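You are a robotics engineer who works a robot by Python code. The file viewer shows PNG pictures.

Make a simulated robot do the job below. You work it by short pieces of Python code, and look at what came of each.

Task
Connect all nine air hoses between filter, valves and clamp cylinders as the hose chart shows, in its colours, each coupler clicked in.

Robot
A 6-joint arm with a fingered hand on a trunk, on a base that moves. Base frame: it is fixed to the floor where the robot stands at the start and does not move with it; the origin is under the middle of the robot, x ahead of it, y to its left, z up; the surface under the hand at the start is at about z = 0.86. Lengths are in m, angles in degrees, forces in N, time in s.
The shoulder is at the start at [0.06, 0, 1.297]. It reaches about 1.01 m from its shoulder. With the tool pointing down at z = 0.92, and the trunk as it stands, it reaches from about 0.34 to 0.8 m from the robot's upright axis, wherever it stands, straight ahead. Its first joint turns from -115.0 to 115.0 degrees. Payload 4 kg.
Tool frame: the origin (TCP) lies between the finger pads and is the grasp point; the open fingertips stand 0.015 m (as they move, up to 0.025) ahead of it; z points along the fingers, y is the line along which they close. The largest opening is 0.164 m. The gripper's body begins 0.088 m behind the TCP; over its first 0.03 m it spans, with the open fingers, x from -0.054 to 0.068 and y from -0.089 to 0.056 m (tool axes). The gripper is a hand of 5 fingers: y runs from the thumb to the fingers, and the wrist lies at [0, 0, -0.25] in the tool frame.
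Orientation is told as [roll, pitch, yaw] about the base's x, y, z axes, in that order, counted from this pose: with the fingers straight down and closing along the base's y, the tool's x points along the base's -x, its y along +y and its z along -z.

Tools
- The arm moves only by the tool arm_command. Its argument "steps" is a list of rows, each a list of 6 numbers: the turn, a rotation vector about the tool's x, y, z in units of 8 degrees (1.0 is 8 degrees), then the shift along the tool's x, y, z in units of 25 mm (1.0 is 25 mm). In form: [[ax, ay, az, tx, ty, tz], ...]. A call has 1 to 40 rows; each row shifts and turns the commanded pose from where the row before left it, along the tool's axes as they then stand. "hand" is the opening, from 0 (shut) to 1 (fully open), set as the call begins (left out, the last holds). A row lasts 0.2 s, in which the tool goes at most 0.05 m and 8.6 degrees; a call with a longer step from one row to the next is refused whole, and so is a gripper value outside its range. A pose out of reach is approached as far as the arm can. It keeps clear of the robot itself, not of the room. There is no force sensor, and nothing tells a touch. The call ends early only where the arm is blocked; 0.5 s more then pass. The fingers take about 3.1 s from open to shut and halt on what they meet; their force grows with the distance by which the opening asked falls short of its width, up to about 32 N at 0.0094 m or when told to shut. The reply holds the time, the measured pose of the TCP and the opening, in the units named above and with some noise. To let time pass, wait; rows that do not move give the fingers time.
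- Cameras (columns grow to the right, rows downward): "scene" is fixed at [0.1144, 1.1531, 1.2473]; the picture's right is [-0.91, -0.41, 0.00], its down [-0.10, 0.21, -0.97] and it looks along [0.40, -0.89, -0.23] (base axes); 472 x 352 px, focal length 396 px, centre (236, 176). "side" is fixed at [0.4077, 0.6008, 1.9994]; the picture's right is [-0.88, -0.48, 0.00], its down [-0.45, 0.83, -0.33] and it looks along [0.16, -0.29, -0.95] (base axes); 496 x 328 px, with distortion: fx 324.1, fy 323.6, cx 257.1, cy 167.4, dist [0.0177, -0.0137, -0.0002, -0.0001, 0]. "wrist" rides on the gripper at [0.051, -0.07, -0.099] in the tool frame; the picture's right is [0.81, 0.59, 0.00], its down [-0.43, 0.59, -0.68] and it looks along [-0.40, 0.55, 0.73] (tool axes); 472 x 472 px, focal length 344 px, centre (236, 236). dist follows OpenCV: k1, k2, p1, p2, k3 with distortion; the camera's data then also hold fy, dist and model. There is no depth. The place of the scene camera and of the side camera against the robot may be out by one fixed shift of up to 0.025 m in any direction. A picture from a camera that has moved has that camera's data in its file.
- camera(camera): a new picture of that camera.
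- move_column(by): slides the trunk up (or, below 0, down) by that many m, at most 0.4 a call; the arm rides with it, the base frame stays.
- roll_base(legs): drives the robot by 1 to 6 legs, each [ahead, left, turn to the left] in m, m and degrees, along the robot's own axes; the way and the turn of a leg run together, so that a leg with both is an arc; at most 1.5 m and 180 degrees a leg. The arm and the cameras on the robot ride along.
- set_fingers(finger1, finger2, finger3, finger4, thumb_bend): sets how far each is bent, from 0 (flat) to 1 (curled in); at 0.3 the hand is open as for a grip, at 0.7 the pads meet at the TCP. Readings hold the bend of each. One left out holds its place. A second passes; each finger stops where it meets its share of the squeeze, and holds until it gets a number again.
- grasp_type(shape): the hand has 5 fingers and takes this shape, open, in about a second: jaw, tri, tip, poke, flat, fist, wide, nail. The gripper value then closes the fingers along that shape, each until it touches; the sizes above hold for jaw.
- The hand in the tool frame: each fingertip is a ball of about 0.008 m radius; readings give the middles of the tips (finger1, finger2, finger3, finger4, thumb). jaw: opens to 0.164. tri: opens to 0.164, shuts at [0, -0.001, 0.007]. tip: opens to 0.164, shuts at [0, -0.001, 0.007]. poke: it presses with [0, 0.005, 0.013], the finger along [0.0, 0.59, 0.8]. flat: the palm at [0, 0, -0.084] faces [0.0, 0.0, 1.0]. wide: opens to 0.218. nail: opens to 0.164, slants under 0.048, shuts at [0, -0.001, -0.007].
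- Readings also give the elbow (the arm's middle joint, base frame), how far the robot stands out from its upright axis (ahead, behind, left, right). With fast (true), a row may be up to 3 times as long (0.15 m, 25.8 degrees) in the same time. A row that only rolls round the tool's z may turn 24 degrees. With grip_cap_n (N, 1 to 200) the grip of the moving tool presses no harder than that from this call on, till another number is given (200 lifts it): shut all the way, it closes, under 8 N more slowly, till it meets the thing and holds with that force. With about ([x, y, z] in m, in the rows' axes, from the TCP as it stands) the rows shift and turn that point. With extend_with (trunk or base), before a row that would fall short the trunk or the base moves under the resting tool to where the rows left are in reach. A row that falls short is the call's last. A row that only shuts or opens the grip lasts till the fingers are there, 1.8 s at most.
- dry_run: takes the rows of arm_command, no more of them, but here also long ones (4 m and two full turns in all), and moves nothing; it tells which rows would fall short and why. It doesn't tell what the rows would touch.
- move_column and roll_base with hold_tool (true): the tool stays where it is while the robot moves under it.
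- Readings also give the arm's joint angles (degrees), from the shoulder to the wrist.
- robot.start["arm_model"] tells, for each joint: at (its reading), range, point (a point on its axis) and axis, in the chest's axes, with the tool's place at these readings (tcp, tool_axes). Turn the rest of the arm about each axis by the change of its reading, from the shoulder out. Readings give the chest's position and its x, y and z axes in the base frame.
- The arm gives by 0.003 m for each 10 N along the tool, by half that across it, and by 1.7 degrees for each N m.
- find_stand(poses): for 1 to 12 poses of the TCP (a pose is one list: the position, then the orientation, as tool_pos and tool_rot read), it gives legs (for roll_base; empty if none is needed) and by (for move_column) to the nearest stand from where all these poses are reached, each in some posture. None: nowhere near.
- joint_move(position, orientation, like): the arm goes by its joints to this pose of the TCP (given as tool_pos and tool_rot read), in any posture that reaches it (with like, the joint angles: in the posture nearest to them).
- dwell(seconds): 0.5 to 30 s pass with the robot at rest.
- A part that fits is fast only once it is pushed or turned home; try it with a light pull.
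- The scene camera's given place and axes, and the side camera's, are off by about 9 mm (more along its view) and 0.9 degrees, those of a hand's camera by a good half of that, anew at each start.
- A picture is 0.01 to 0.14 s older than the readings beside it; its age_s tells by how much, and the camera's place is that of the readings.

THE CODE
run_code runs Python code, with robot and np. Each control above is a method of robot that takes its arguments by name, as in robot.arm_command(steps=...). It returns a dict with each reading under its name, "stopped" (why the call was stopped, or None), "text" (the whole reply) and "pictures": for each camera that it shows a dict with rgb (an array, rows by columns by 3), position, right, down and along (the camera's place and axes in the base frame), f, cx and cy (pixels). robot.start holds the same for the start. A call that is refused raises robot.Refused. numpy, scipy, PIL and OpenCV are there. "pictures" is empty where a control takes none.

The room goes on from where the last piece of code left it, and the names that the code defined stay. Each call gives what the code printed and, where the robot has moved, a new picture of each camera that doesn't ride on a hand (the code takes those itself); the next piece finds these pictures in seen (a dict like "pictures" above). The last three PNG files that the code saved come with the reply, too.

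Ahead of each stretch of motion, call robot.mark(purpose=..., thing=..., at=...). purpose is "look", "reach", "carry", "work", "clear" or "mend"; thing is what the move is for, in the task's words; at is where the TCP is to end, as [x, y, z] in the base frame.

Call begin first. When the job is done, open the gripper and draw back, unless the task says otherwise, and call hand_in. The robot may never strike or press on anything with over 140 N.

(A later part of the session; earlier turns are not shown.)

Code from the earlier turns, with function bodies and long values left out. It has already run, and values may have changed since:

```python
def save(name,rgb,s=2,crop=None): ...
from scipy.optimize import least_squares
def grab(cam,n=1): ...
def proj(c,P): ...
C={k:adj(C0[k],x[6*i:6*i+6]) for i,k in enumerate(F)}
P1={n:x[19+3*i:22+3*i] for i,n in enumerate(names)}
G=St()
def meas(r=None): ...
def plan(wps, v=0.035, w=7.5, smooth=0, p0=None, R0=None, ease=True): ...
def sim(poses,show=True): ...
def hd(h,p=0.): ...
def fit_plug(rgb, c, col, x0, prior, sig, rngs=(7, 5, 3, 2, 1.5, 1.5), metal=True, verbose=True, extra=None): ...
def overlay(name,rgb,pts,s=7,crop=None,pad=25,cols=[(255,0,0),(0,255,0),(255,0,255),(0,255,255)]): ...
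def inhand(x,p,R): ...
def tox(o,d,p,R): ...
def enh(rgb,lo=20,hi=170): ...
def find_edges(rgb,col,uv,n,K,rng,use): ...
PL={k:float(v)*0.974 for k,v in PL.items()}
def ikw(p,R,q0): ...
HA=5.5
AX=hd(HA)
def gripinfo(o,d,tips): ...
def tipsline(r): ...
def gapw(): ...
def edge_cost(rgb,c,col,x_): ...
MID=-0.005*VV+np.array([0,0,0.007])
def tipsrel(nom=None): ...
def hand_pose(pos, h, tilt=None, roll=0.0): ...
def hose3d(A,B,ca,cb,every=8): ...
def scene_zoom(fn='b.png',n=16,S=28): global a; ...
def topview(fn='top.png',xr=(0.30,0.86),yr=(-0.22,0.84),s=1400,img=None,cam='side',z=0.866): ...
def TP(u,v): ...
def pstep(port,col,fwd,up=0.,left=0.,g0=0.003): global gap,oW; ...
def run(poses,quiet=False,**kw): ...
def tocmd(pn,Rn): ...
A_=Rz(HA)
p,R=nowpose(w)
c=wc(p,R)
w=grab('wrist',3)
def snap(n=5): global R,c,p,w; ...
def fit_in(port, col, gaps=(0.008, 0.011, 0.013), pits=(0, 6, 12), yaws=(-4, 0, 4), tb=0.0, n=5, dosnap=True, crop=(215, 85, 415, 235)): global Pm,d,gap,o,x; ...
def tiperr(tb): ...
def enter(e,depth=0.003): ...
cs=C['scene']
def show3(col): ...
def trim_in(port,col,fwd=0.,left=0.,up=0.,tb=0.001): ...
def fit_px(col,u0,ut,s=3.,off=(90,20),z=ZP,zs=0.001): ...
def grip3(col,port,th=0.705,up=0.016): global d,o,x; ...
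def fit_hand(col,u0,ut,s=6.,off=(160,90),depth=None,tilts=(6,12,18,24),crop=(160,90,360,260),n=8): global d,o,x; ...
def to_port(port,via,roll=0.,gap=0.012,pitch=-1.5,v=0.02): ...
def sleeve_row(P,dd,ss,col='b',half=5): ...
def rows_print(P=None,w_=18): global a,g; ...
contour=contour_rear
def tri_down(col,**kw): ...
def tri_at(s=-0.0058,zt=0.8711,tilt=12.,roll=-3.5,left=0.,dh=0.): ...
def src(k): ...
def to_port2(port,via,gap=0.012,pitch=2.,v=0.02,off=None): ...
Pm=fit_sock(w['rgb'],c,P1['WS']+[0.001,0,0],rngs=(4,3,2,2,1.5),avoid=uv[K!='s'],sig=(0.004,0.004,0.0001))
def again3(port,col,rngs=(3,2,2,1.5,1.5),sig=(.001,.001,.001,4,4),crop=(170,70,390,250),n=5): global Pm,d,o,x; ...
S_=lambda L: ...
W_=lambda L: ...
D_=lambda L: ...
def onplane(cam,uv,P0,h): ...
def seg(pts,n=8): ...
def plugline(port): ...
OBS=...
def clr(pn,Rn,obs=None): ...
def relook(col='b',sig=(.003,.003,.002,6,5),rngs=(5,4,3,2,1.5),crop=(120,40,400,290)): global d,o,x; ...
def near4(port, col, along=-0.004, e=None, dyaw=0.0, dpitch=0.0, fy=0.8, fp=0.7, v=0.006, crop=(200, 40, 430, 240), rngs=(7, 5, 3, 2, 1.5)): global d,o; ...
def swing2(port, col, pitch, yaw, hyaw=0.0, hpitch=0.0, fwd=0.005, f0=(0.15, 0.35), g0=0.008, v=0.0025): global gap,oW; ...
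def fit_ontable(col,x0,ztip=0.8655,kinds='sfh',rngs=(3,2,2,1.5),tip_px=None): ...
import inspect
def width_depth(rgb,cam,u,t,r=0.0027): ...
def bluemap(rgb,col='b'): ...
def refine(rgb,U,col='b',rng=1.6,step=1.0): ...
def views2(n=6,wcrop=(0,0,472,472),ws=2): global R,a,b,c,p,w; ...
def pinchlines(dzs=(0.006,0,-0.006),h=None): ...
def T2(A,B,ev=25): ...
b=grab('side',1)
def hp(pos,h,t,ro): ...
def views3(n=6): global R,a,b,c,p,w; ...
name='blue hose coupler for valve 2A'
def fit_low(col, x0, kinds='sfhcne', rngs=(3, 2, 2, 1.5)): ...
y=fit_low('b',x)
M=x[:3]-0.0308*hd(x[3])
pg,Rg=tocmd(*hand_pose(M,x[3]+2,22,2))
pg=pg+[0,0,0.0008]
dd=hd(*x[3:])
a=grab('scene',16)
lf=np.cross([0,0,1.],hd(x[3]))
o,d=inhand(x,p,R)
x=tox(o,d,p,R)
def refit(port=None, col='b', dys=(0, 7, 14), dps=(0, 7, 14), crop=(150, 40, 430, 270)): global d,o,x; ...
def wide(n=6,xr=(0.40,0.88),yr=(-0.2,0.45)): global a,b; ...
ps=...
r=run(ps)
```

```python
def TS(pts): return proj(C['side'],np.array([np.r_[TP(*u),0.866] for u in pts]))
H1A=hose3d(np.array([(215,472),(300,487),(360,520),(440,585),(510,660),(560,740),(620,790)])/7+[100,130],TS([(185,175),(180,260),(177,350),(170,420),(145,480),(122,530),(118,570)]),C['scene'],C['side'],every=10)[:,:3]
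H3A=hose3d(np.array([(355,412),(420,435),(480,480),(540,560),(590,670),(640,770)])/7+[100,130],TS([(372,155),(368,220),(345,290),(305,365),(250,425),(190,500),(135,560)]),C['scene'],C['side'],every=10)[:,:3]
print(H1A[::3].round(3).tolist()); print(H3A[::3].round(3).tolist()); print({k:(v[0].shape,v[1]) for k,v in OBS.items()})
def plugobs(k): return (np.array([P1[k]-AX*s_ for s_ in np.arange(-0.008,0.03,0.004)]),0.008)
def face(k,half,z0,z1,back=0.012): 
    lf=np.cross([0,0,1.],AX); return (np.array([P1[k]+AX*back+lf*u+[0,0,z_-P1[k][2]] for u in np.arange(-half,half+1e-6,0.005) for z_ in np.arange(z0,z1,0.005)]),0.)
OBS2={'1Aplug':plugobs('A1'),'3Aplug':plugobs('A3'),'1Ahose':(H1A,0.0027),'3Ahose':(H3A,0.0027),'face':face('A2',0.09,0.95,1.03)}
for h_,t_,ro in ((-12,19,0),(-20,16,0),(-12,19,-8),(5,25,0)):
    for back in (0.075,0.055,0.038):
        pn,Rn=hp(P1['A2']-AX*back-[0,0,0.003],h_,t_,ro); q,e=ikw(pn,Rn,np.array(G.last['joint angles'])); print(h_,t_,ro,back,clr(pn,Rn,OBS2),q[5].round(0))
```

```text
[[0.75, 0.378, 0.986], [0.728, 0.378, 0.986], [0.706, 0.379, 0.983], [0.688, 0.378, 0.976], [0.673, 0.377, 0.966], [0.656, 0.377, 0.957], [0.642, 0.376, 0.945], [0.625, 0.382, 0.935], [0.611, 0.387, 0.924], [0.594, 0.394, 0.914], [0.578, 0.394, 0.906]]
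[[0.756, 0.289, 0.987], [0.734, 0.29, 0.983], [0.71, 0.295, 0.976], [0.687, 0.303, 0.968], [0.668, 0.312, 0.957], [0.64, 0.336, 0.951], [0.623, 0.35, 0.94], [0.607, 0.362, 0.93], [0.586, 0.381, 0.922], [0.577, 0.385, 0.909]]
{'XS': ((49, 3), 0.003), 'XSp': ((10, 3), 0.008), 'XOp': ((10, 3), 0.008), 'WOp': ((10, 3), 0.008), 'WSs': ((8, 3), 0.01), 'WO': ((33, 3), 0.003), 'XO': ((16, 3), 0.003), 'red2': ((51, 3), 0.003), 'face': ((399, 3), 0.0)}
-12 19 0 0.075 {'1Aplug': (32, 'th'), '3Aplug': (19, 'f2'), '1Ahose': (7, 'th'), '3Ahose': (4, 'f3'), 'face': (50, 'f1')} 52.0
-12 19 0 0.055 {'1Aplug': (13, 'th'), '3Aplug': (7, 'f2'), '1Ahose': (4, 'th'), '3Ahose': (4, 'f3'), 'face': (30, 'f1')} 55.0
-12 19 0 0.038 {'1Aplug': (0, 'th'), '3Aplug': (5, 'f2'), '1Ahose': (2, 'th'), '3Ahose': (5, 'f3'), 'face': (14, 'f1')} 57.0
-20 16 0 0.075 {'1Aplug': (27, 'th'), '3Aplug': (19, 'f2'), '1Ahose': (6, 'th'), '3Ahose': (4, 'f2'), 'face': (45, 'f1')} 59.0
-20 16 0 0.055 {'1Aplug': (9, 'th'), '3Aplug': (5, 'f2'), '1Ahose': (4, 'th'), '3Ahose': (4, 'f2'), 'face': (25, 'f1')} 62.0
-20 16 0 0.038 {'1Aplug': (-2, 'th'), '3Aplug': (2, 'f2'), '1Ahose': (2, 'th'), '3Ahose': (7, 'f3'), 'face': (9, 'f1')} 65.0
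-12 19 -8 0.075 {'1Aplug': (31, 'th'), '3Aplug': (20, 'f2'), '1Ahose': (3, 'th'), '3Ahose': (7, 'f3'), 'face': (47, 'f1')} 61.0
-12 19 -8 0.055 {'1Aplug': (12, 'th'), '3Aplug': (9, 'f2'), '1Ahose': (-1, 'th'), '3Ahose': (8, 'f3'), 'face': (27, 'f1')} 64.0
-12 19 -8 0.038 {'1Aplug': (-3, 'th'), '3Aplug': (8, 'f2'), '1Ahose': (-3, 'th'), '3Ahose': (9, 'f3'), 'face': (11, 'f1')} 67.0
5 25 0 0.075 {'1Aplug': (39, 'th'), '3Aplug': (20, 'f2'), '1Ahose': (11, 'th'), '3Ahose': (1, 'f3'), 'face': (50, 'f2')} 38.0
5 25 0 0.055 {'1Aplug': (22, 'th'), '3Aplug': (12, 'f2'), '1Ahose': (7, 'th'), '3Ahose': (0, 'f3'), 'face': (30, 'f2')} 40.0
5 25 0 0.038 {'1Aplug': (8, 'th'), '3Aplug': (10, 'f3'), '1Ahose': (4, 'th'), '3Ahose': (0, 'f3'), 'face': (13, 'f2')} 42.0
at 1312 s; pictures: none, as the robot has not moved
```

```python
end=P1['A2']-AX*0.074+[0,-0.002,-0.003]-np.array([0.001,-0.0012,0.001])
ps=plan([hp((0.688,0.29,1.018),-8,21,1),hp((0.695,0.324,1.008),-10,20,2)+(0.015,),hp(end,-10,20,2)+(0.009,)],v=0.022,w=5,smooth=1.3); Q,e=sim(ps)
print([min(clr(*a_,OBS2).items(),key=lambda kv:kv[1][0]) for a_ in ps])
r=run(ps); tipsline(r)
def centre_fit(col='b',rngs=(2,1.5,1.5),sl=0.00025):
    # refit the held coupler with its hose centred between the two fingertips
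    global x,o,d
    T=np.array(G.last['fingertips'])[[2,4]]@R.T+p; mid=T.mean(0); ax=(T[1]-T[0])/np.linalg.norm(T[1]-T[0]); sc=np.array([1e-3,1e-3,1e-3,1,1]); y=x.copy(); x0=x.copy()
    for rng in rngs:
        uv,n_,K=contour(c,y[:3],hd(*y[3:])); pts,W=find_edges(w['rgb'],col,uv,n_,K,rng,'sfhcnet')
        def f(z):
            z=z*sc; dd=hd(*z[3:]); u,nn,_=contour(c,z[:3],dd); e=((u-pts)*nn).sum(1)*W/0.4; e=e/np.sqrt(np.sqrt(1+(e/2)**2))
            v=mid-z[:3]; v=v-(v@dd)*dd
            return np.r_[e,(v@ax)/sl,(z-x0)/[.006,.006,.006,8,8]]
        y=least_squares(f,y/sc).x*sc
    print('centred',y.round(4),end=' '); gripinfo(*inhand(y,p,R),G.last['fingertips']); return y
refit('A2',dys=(0,7,14),dps=(-5,3,10)); y=centre_fit(); wide()
```

```text
rows 12 min [-25.  32.   0.  70. -13.  40. 100.] max [-15.  45.   0.  87. -11.  49. 114.] end [-24.  45.   0.  70. -13.  48. 114.] err 0.0 maxstep 2.7
[('3Ahose', (63, 'th')), ('3Ahose', (51, 'th')), ('3Ahose', (40, 'th')), ('3Ahose', (33, 'th')), ('3Ahose', (33, 'th')), ('3Ahose', (31, 'f3')), ('3Ahose', (25, 'f3')), ('3Ahose', (21, 'f3')), ('3Ahose', (14, 'f3')), ('3Ahose', (9, 'f3')), ('3Ahose', (4, 'f3')), ('3Ahose', (2, 'f3'))]
t 1314.5 stopped None pos [0.7139, 0.3231, 0.9895] err mm [ 0.2 -3.2  1.2] deg [ 0.3 -0.1 -0. ] q [-23.8, 44.3, 0.0, 70.7, -12.5, 47.4, 113.4]
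t 1314.5 bend [1.0, 0.6, 0.69, 0.84, 0.76] f2 [17.3 22.6  7.1] f3 [-3.8  8.8  7.1] th [ -0.4 -10.3   8.4] f3-th 19.4
[(40, 5, 5), (41, 5, 5), (41, 5, 5), (41, 5, 5), (46, 7, 7)]
fit [0.7469 0.3256 0.9832] [5. 5.] {'s': (28, 0.01), 'f': (15, 0.03), 'h': (5, 0.25), 'c': (14, -0.76), 'n': (20, -0.4), 'e': (10, -0.27), 't': (7, 0.23)} sd [0.09 0.16 0.24 0.27 0.39]
inhand [28.3  2.4 17.3] tilt 15.2 yaw -2.3 cost 40.6 tips [[-12.5, -20.3, 8.3], [-33.4, -7.7, 1.9], [-30.5, 11.5, 0.4]]
sock [0.7872 0.3344 0.9848] d [-0.   0.5  0.1] {'o': (9, -0.07), 'r': (5, 0.28), 'd': (22, 0.13)} sd [0.09 0.08 0.13]
tip-sock along,left,up mm [-17.1  -5.1   0.5] yaw -0.5 pitch 5.0
vs map [-0.7 -0.3  0.1]
a.png crop (150, 40, 430, 270) s 6
f2 s -12.5 left -20.1 up 8.7 (21.9); f3 s -33.4 left -7.6 up 2.1 (7.9); th s -30.5 left 11.5 up 0.1 (11.5); 
centred [0.7465 0.3264 0.9844 3.9783 3.5524] f2 s -12.0 left -21.2 up 7.3 (22.4); f3 s -33.0 left -9.1 up 0.1 (9.1); th s -30.4 left 10.0 up -1.9 (10.2);
at 1315 s; pictures: scene, side, a.png, b.png, top.png
```

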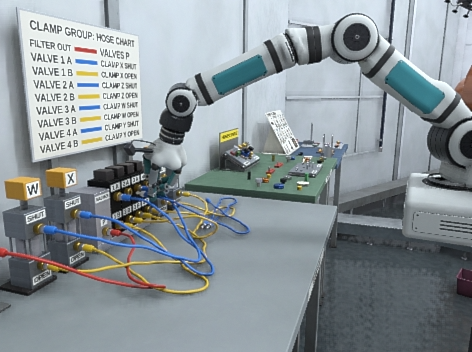

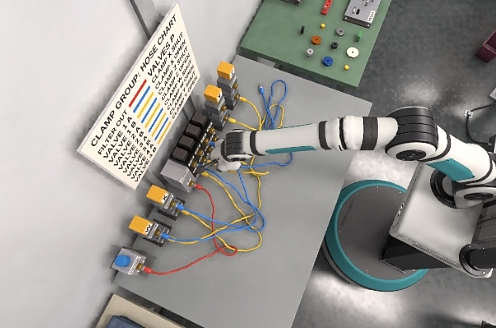

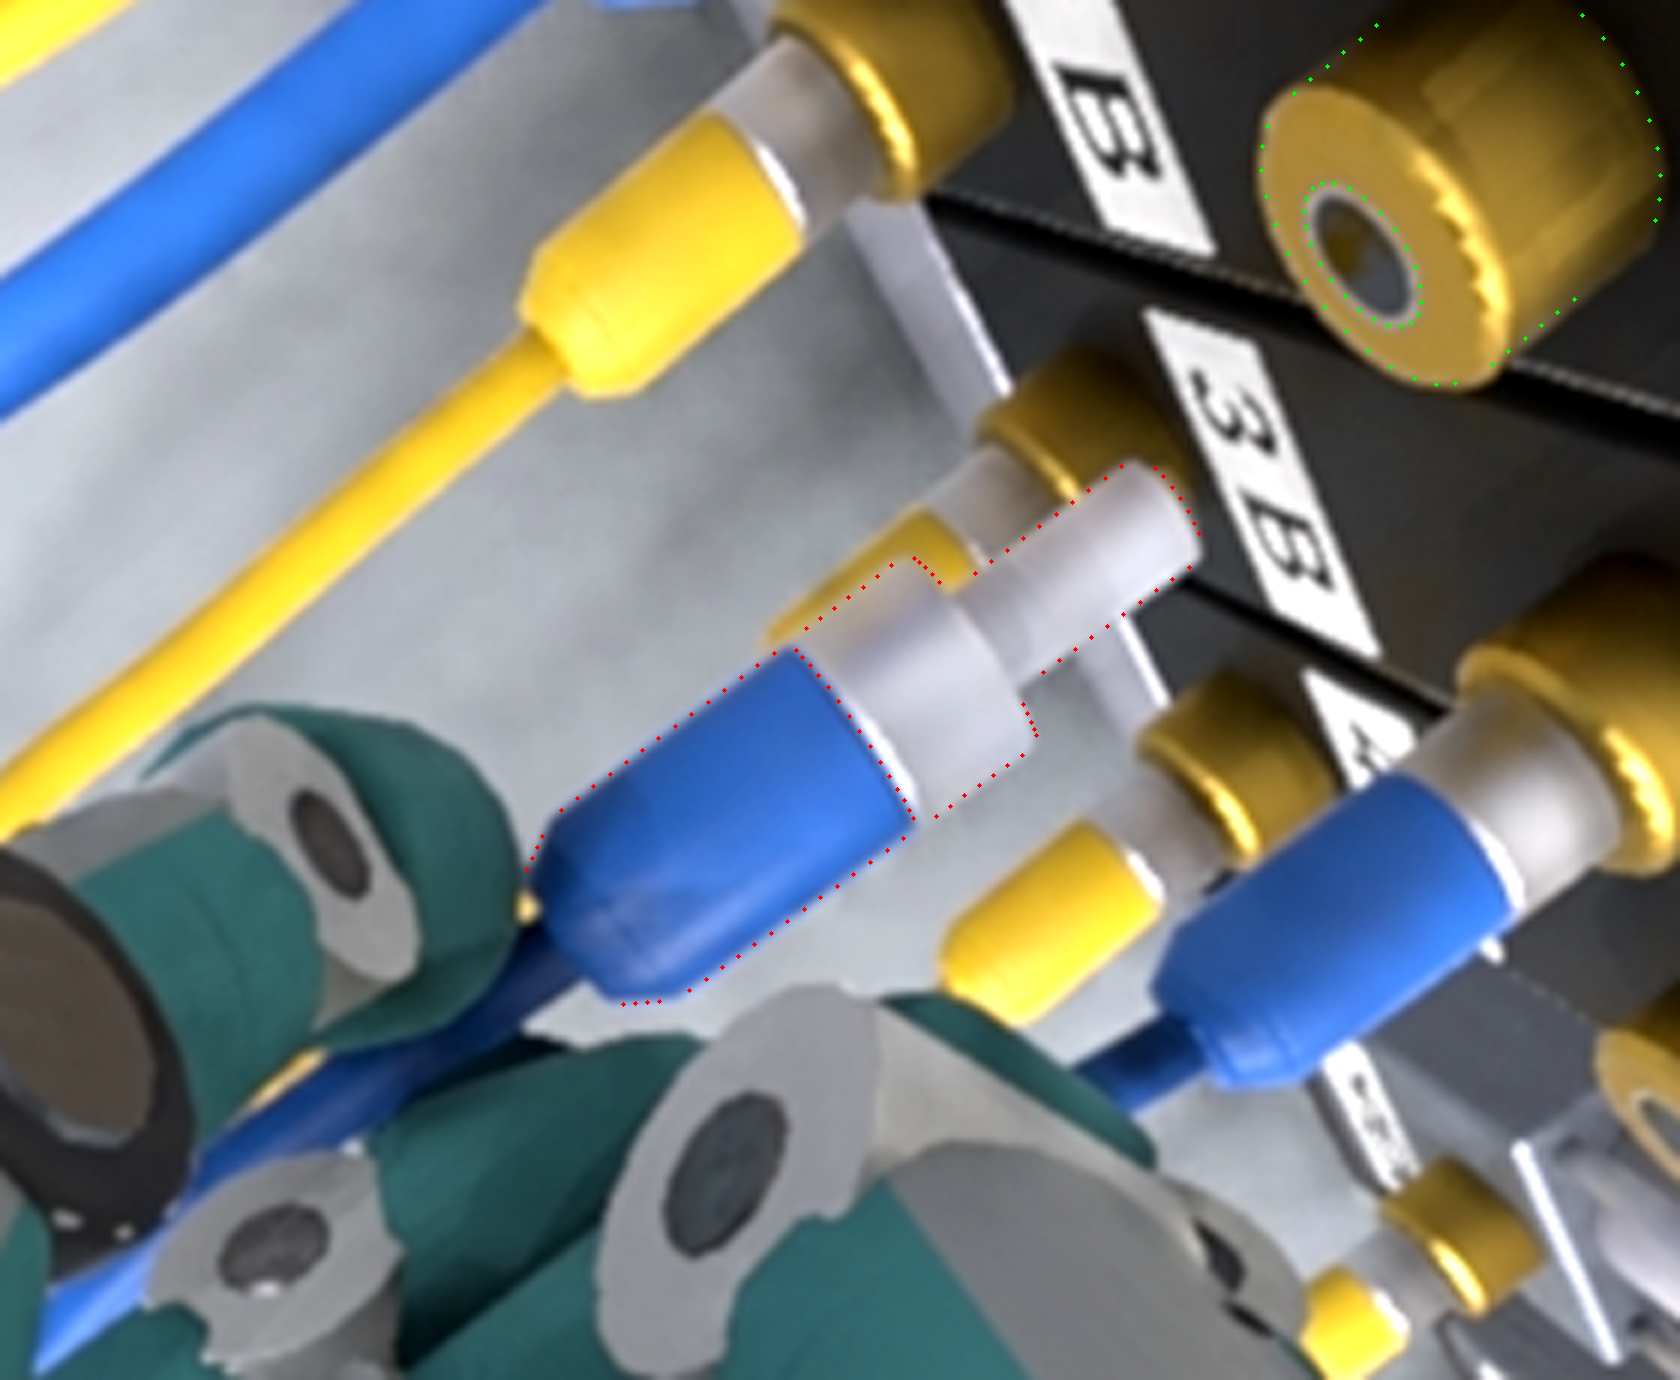

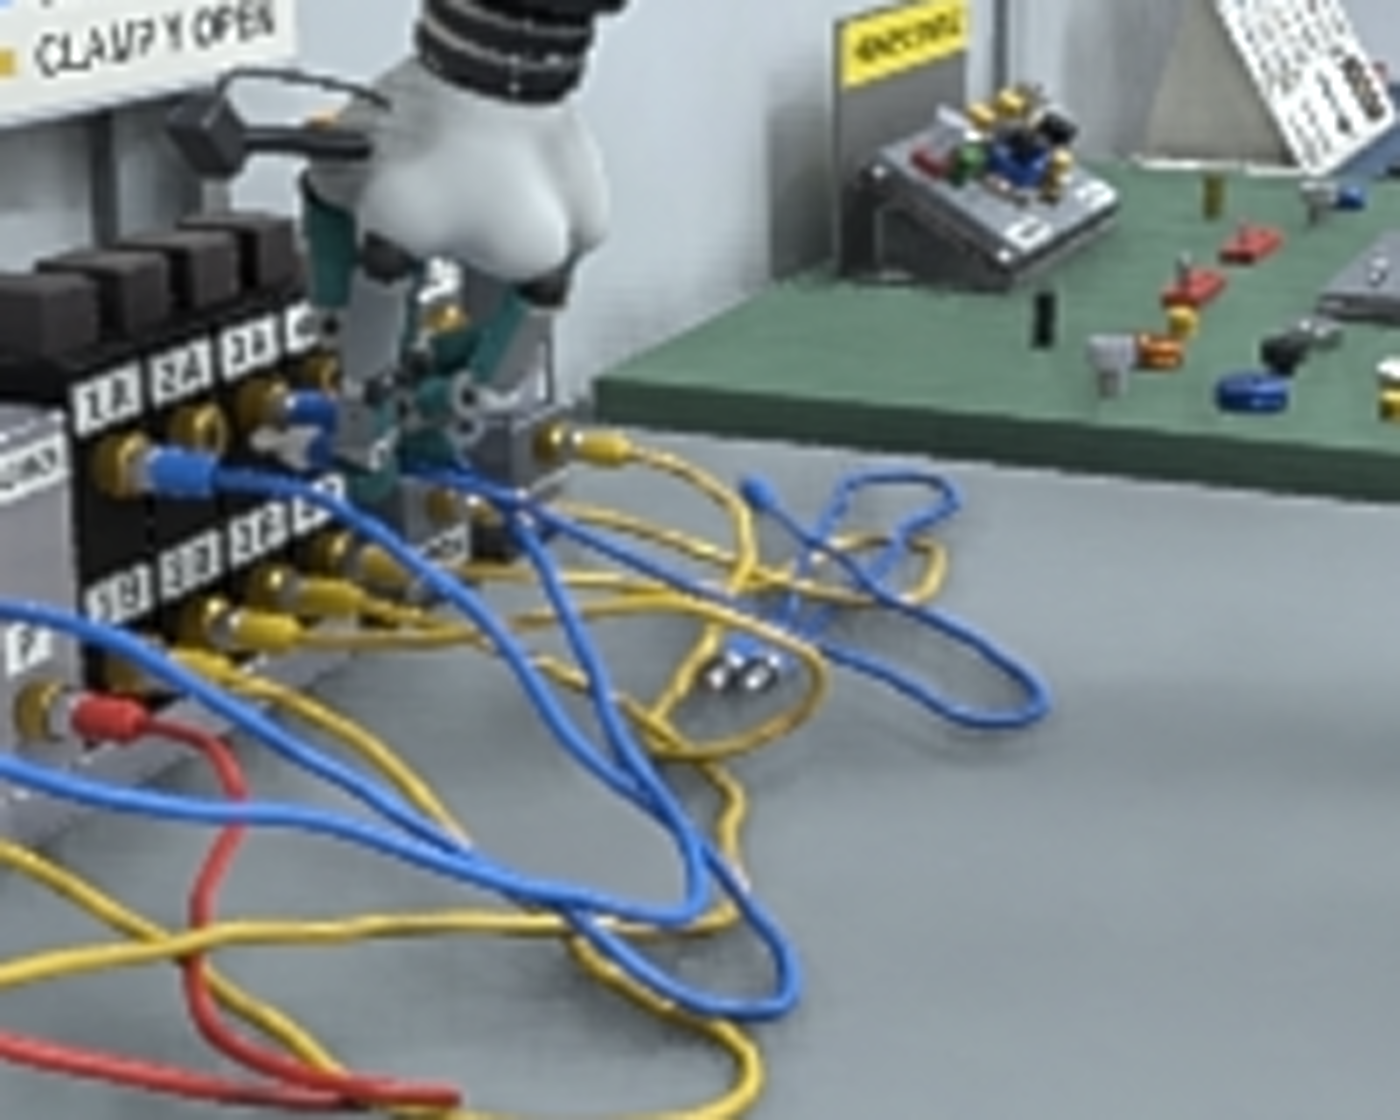

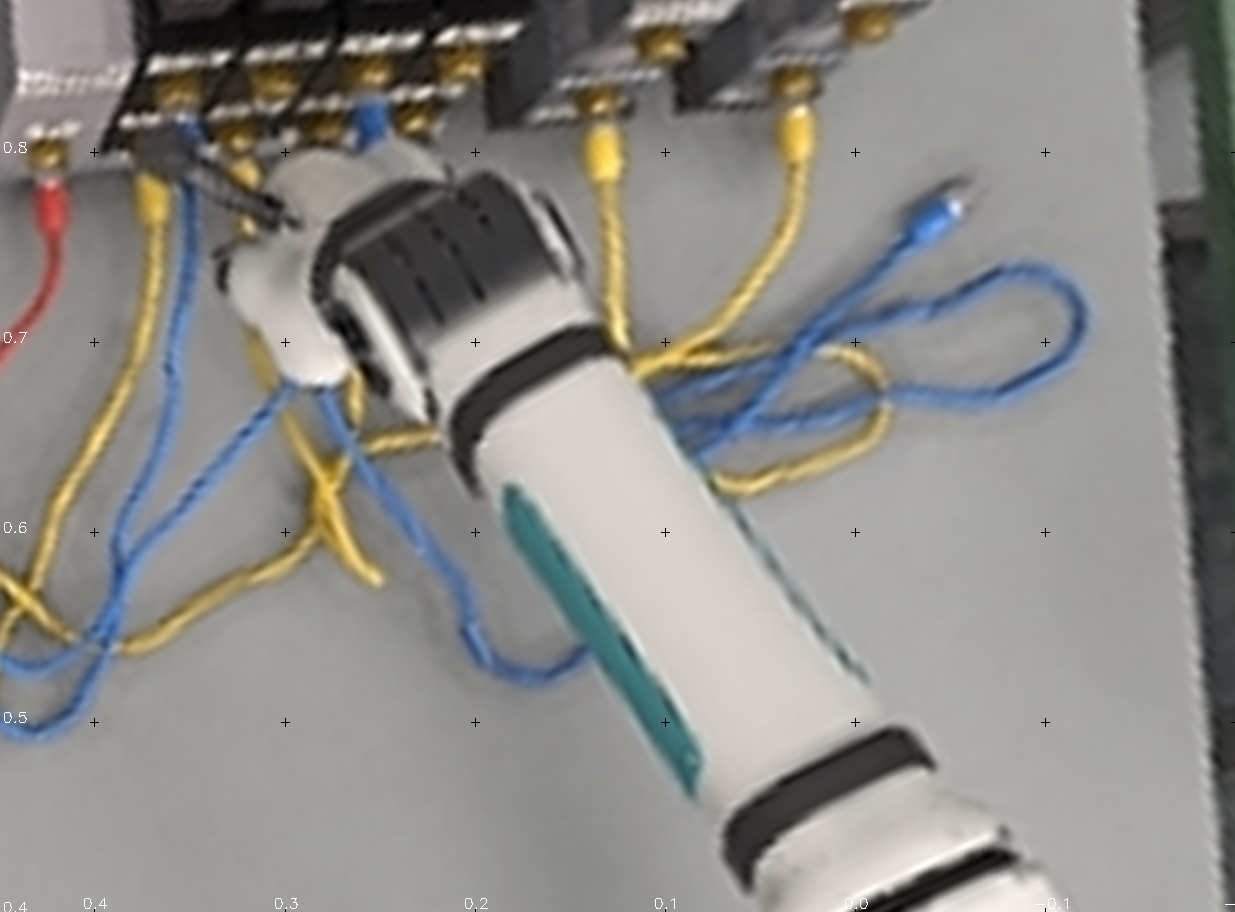

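```python
P1['A2']=Pm.copy(); e=tiperr(0.0)
e=near4('A2','b',along=-0.0045,e=e,dyaw=1,dpitch=-2,fy=0.85,fp=0.65,v=0.005,crop=(200,50,430,250),rngs=(5,4,3,2,1.5)); gripinfo(o,d,G.last['fingertips']); y=centre_fit(); rows_print(w_=22)
x3=np.r_[P1['A3']-AX*(PL['s_col']+0.0005),HA,0]; y3=fit_plug(w['rgb'],c,'b',x3,x3,np.array([.004,.004,.004,3,3]),rngs=(4,3,2,1.5),kinds='sfc') if 'kinds' in inspect.signature(fit_plug).parameters else fit_plug(w['rgb'],c,'b',x3,x3,np.array([.004,.004,.004,3,3]),rngs=(4,3,2,1.5)); print((A_.T@(y3[:3]-x3[:3])*1e3).round(1))
```

```text
tip err with tb [-16.6  -5.1   0.6]
t 1315.7 stopped None pos [0.7255, 0.3308, 0.9924] err mm [ 0.  -0.9  3.4] deg [ 0.2 -0.6 -0. ] q [-23.5, 47.7, 0.0, 64.3, -10.7, 51.7, 110.4]
t 1315.7 bend [1.0, 0.6, 0.69, 0.84, 0.76] f2 [17.3 22.6  7.1] f3 [-3.8  8.8  7.1] th [ -0.4 -10.3   8.4] f3-th 19.4
fit [0.7585 0.3334 0.984 ] [6.8 3.3] {'s': (28, -0.02), 'f': (15, 0.03), 'h': (6, 0.26), 'c': (14, -0.46), 'n': (18, -0.34), 'e': (5, 0.97), 't': (7, 0.24)} sd [0.09 0.16 0.25 0.29 0.41]
inhand [28.3  2.2 17.4] tilt 15.0 yaw -1.5 cost 47.4 tips [[-12.8, -20.3, 8.5], [-33.5, -7.4, 2.1], [-30.4, 11.7, 0.5]]
sock [0.7875 0.3354 0.9849] d [0.1 0.3 0.1] {'o': (9, -0.01), 'r': (7, -0.08), 'd': (15, -0.05)} sd [0.08 0.09 0.13]
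tip-sock along,left,up mm [-5.2  1.3  0.5] yaw 1.3 pitch 3.3
vs map [0.3 1.  0.1]
a.png crop (200, 50, 430, 250) s 6
hand [-9.  18.6  1.9]
tip err with tb [-4.6  1.3  0.5]
f2 s -12.8 left -20.1 up 8.8 (22.0); f3 s -33.5 left -7.3 up 2.3 (7.7); th s -30.4 left 11.7 up 0.3 (11.7); 
centred [0.7581 0.3342 0.9852 5.6734 1.8963] f2 s -12.3 left -21.2 up 7.5 (22.4); f3 s -33.1 left -8.9 up 0.3 (8.9); th s -30.3 left 10.3 up -1.7 (10.4); 
socket [130.05 192.17] axis [(0.024, [131.44, 192.3]), (0.016, [134.15, 192.74]), (0.005, [137.89, 193.36]), (-0.019, [146.13, 194.73])]
     [126 127 128 129 130 131 132 133 134 135 136 137 138 139 140 141 142 143 144 145 146 147]
187 [ 16  13  12  26  42  12  12  18  33  38  37  49  67  77  97 150  94  83  79  74  69  67]
188 [50 52 63 81 93 37  8 16 33 35 34 46 53 62 72 82 64 85 84 80 82 85]
189 [ 43  60 132 111  77  60  17  12  32  35  30  39  45  46  55  48  48  80  82  79  80  82]
190 [ 41  69 155  84  56  72  26   9  31  35  51  62  71  67  50  41  40  76  81  81  81  86]
191 [ 40  54  90  52  27  61  56  37  43  60 127 149 161 148  74  41  56  77  65  74  83  85]
192 [ 44  55  73  46  21  63  87 101 109 103 128 135 129  86  60  63  80  73  63  66  73  82]
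193 [ 52  57  71  48  34  65  70  71  74  84 102 108  81  52  53  60  95  88  83  75  71  87]
194 [ 86  82  94  78  74  54  45  52  59  82  96 101  66  49  50  47  68 103 110  96  87  89]
195 [105 106 109 114 116  47  19  21  29  69  92  93  70  54  53  47  42  53  64  86  99 104]
196 [100 101 102 113  98  53  30  28  31  60  92  92  85  56  50  49  43  39  44  52  59  75]
197 [ 96 101 101 108  75  74  66  68  73  80  62  59  52  46  46  44  52  55  47  47  57  67]
198 [87 93 92 92 69 76 82 85 83 84 83 89 95 91 98 69 70 57 53 49 46 52]
fit [0.7814 0.2924 0.9874] [3.7 0.2] {'s': (23, 0.01), 'f': (15, 0.02), 'h': (0, None), 'c': (14, -0.13), 'n': (16, 0.08), 'e': (10, -0.23), 't': (7, 0.11)} sd [0.27 0.49 0.48 0.47 0.43]
[-0.6  3.5  2.6]
at 1316 s; pictures: scene, side, a.png, b.png
```

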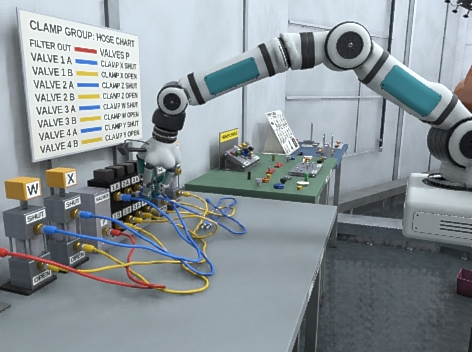

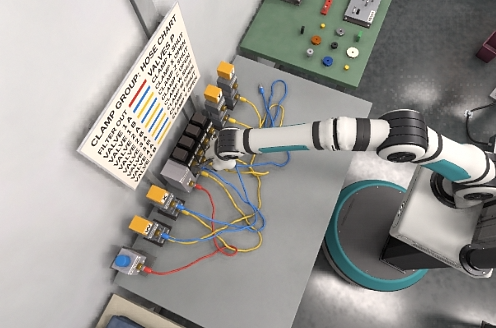

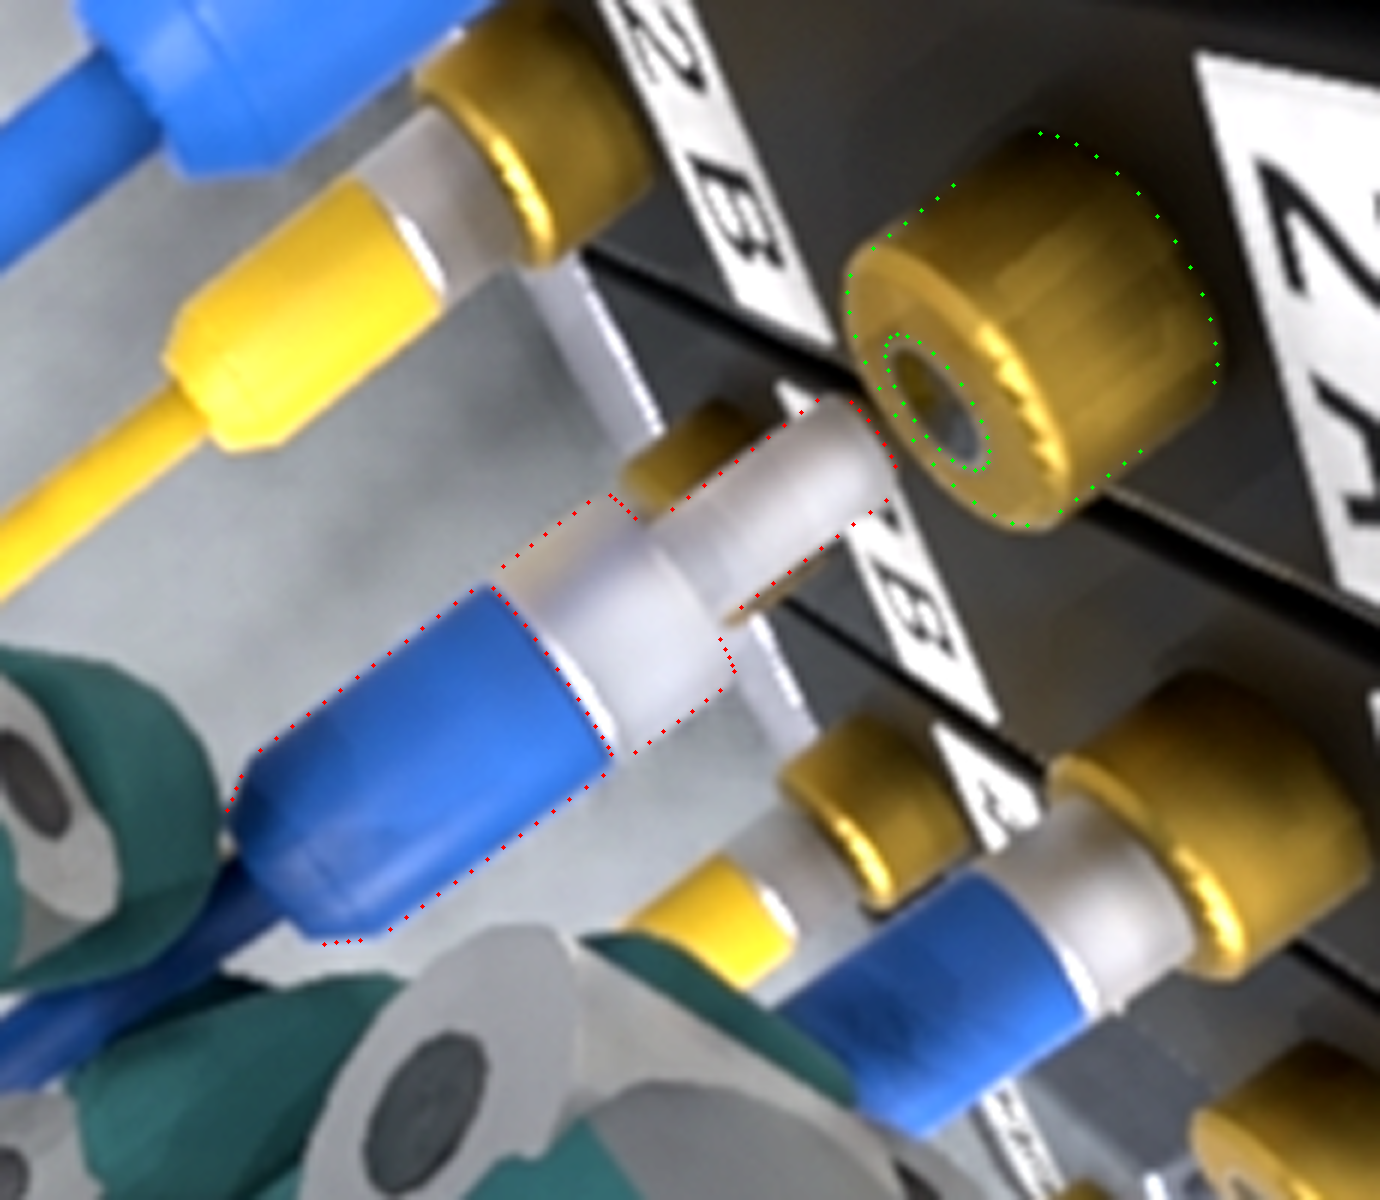

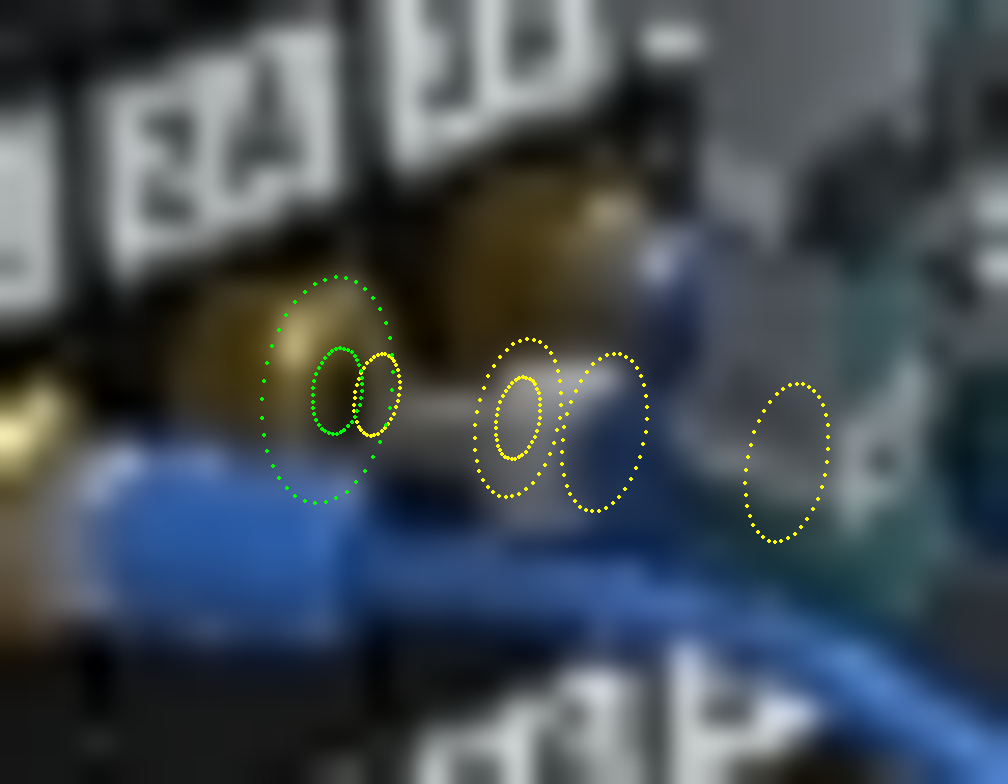

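```python
e=tiperr(0.0019); enter(e,0.0036)
fit_in('A2','b',gaps=(0.012,),pits=(0,5),yaws=(-2,2),tb=0.0018,crop=(190,70,420,250)); print(tipsrel().round(1).tolist(), ((p-G.p)*1e3).round(1)); scene_zoom()
```

```text
tip err with tb [-4.4  0.3 -1.1]
t 1316.9 stopped None pos [0.7346, 0.3306, 0.9924] err mm [ 1.1 -1.5  2.3] deg [ 0.2 -0.6 -0. ] q [-23.3, 49.0, 0.0, 61.8, -10.4, 52.8, 109.8]
t 1316.9 bend [1.0, 0.6, 0.69, 0.84, 0.76] f2 [17.3 22.6  7.1] f3 [-3.8  8.8  7.1] th [ -0.4 -10.3   8.4] f3-th 19.4
IN A2 gap 11.9 yaw 3.0 pitch 5.5 cost 17.3 inhand [28.3  2.6 18.4]
f2 s -13.3 left -19.3 up 10.0 (21.7); f3 s -33.8 left -5.8 up 4.4 (7.3); th s -30.2 left 13.2 up 2.5 (13.4); 
a.png crop (190, 70, 420, 250) s 5
[[-13.3, -19.3, 9.9], [-33.8, -5.9, 4.4], [-30.2, 13.2, 2.5]] [ 0.5 -1.   2. ]
at 1317 s; pictures: scene, side, a.png, b.png
```

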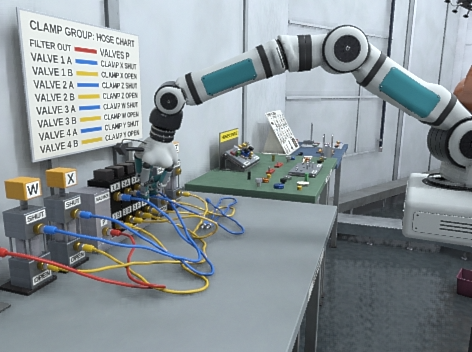

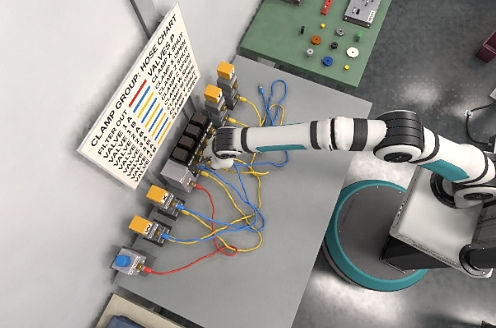

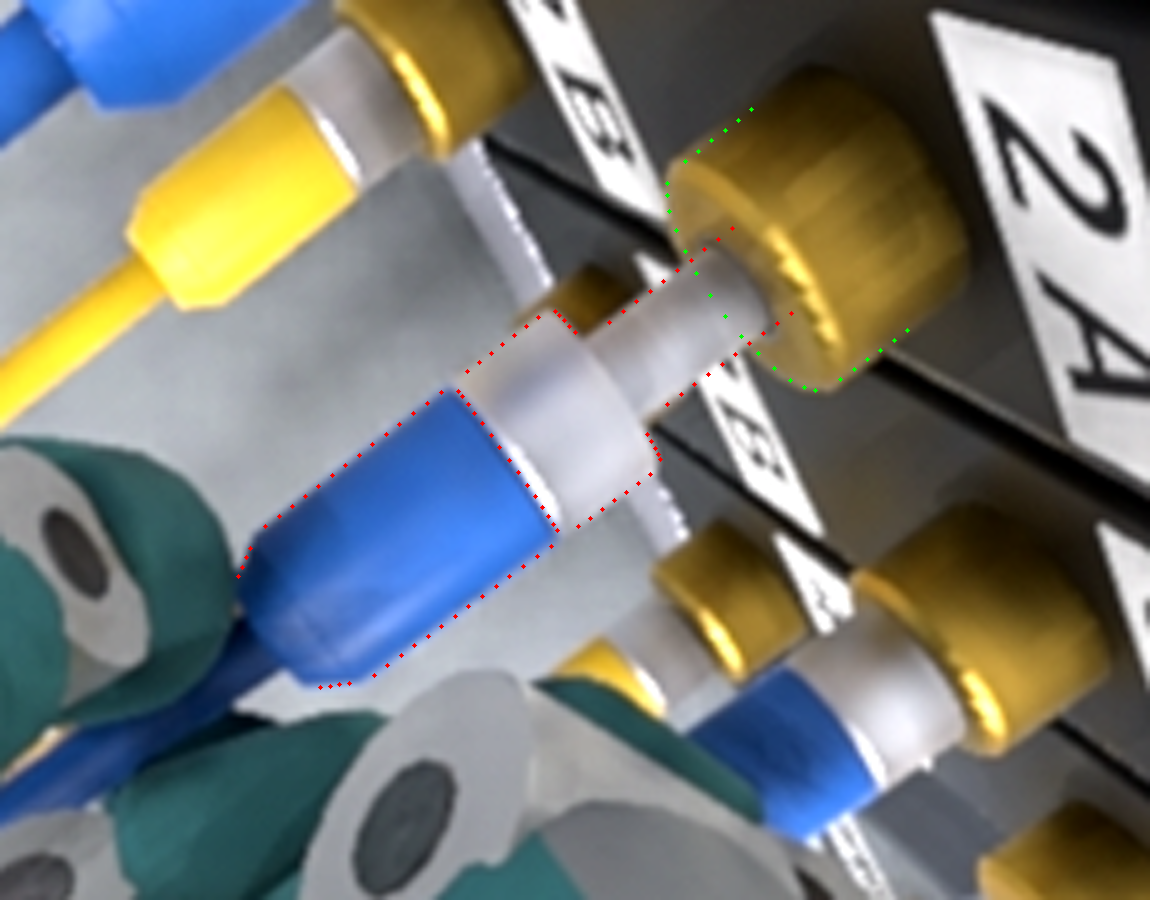

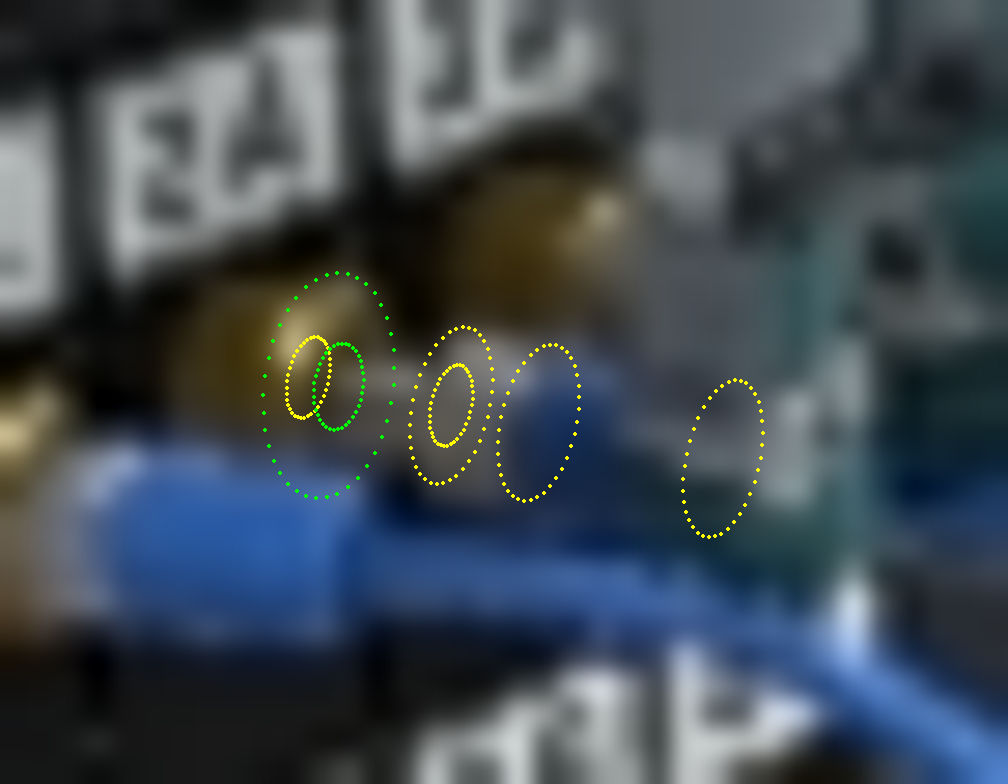

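```python
def pinch_vs_port():
    T=np.array(G.last['fingertips'])[[2,4]]@R.T+p; v=(T-Pm)@A_*1e3; print('tips vs port: f3',v[0].round(1),'th',v[1].round(1),'mid',v.mean(0).round(1)); return v.mean(0)
pinch_vs_port()
swing2('A2','b',pitch=0.5,yaw=0.,hyaw=10,hpitch=3,fwd=0.003,f0=(0.25,0.55),g0=0.011); pinch_vs_port()
```

```text
tips vs port: f3 [-54.7  -8.4  -0.5] th [-51.9  10.8  -1.9] mid [-53.3   1.2  -1.2]
t 1318.2 stopped None pos [0.7369, 0.3301, 0.9932] err mm [ 0.8 -2.3  2.6] deg [0.3 0.  0.1] q [-22.2, 46.7, 0.0, 66.5, -7.3, 46.5, 97.8]
t 1318.2 bend [1.0, 0.6, 0.69, 0.84, 0.76] f2 [17.3 22.6  7.1] f3 [-3.8  8.8  7.1] th [ -0.4 -10.3   8.4] f3-th 19.4
SEAT A2 collar gap 11.9 mm yaw -0.3 pitch 2.3 sock in tool [44.3 12.3 26.6] plug in tool [25.6  7.1 18.7] n 64
f2 s -7.9 left -16.8 up 9.9 (19.5); f3 s -30.4 left -8.6 up 2.1 (8.8); th s -31.1 left 10.8 up -0.0 (10.8); 
lag -0.6 hand [ 1.1 21.   2.6]
tips vs port: f3 [-51.4  -7.7   0.9] th [-52.   11.7  -0.4] mid [-51.7   2.    0.2]
at 1318 s; pictures: scene, side, a.png, b.png
```

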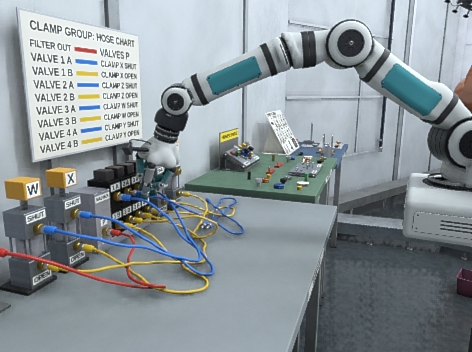

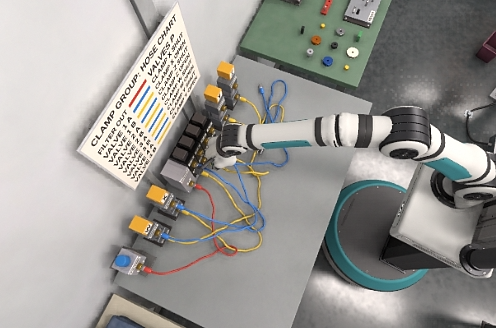

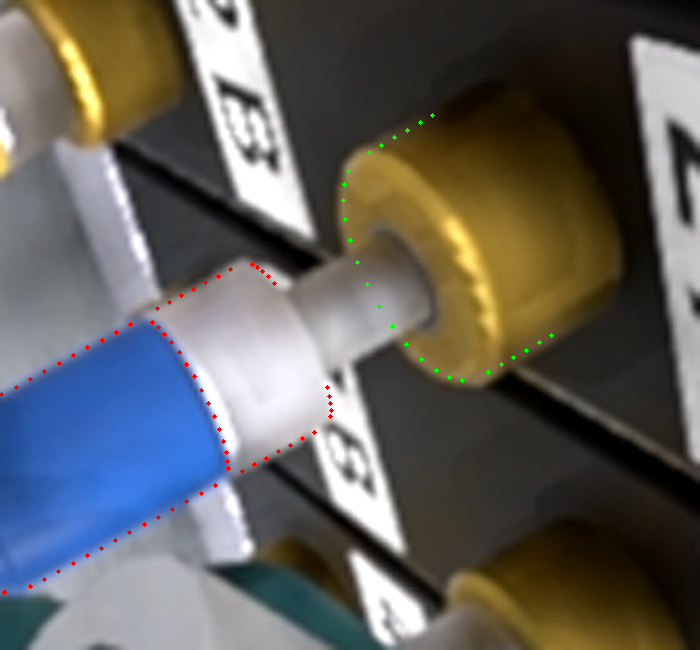

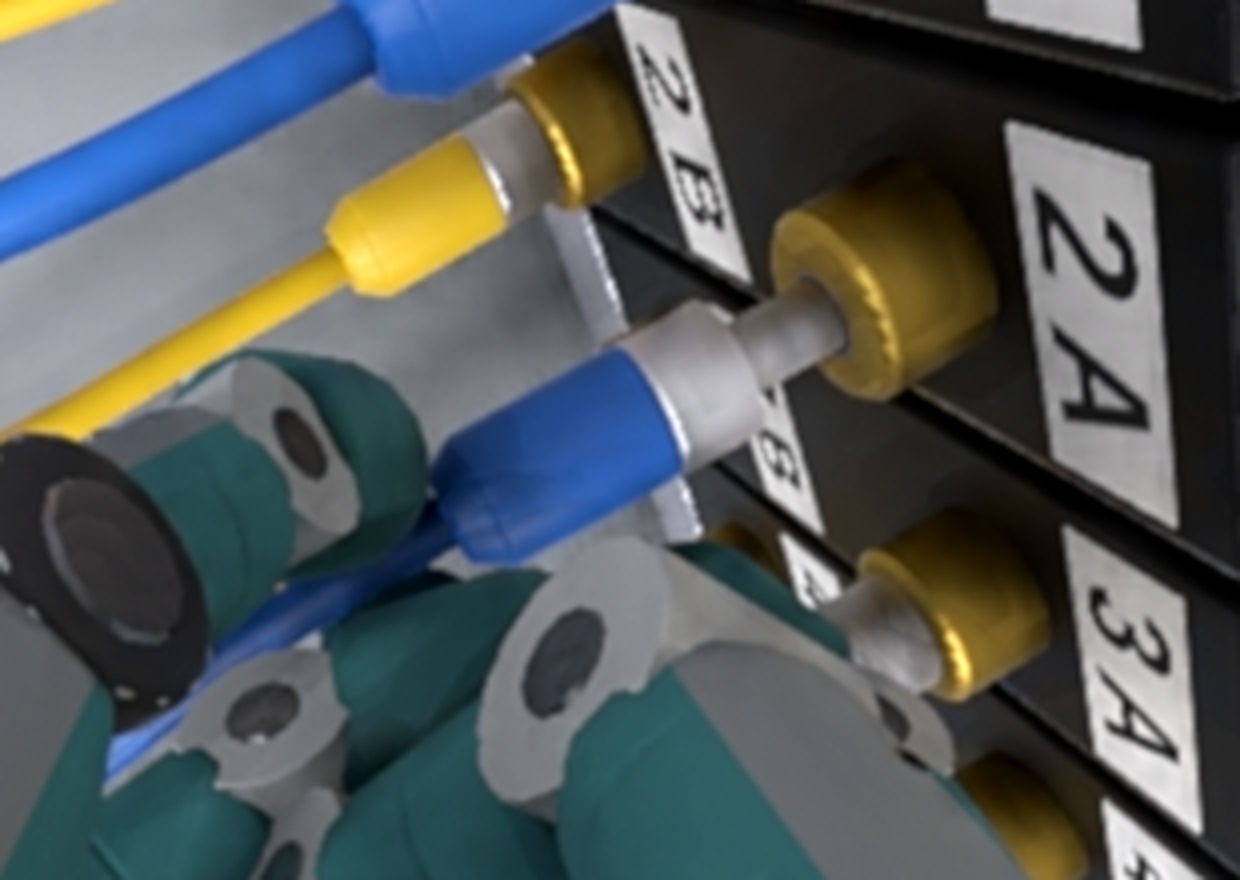

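```python
pstep('A2','b',0.005,up=-0.0012,left=-0.0016,g0=0.009); pinch_vs_port()
```

```text
t 1319.1 stopped None pos [0.7397, 0.3306, 0.9932] err mm [-1.6 -0.7  3.8] deg [ 0.2 -0.1  0.1] q [-22.1, 47.4, 0.0, 65.4, -7.1, 46.7, 97.4]
t 1319.1 bend [1.0, 0.6, 0.68, 0.84, 0.76] f2 [17.3 22.6  7.1] f3 [-6.6  8.6  7.2] th [ -0.4 -10.3   8.4] f3-th 19.9
SEAT A2 collar gap 10.4 mm yaw -0.2 pitch 3.8 sock in tool [41.  10.9 23.9] plug in tool [23.2  6.  17.3] n 56
f2 s -4.9 left -17.3 up 9.5 (19.7); f3 s -30.1 left -9.4 up 1.3 (9.5); th s -28.2 left 10.4 up 0.2 (10.4); 
lag 1.6
tips vs port: f3 [-49.6  -8.8  -1.6] th [-47.7  11.1  -1.8] mid [-48.7   1.1  -1.7]
at 1319 s; pictures: scene, side, a.png, b.png
```

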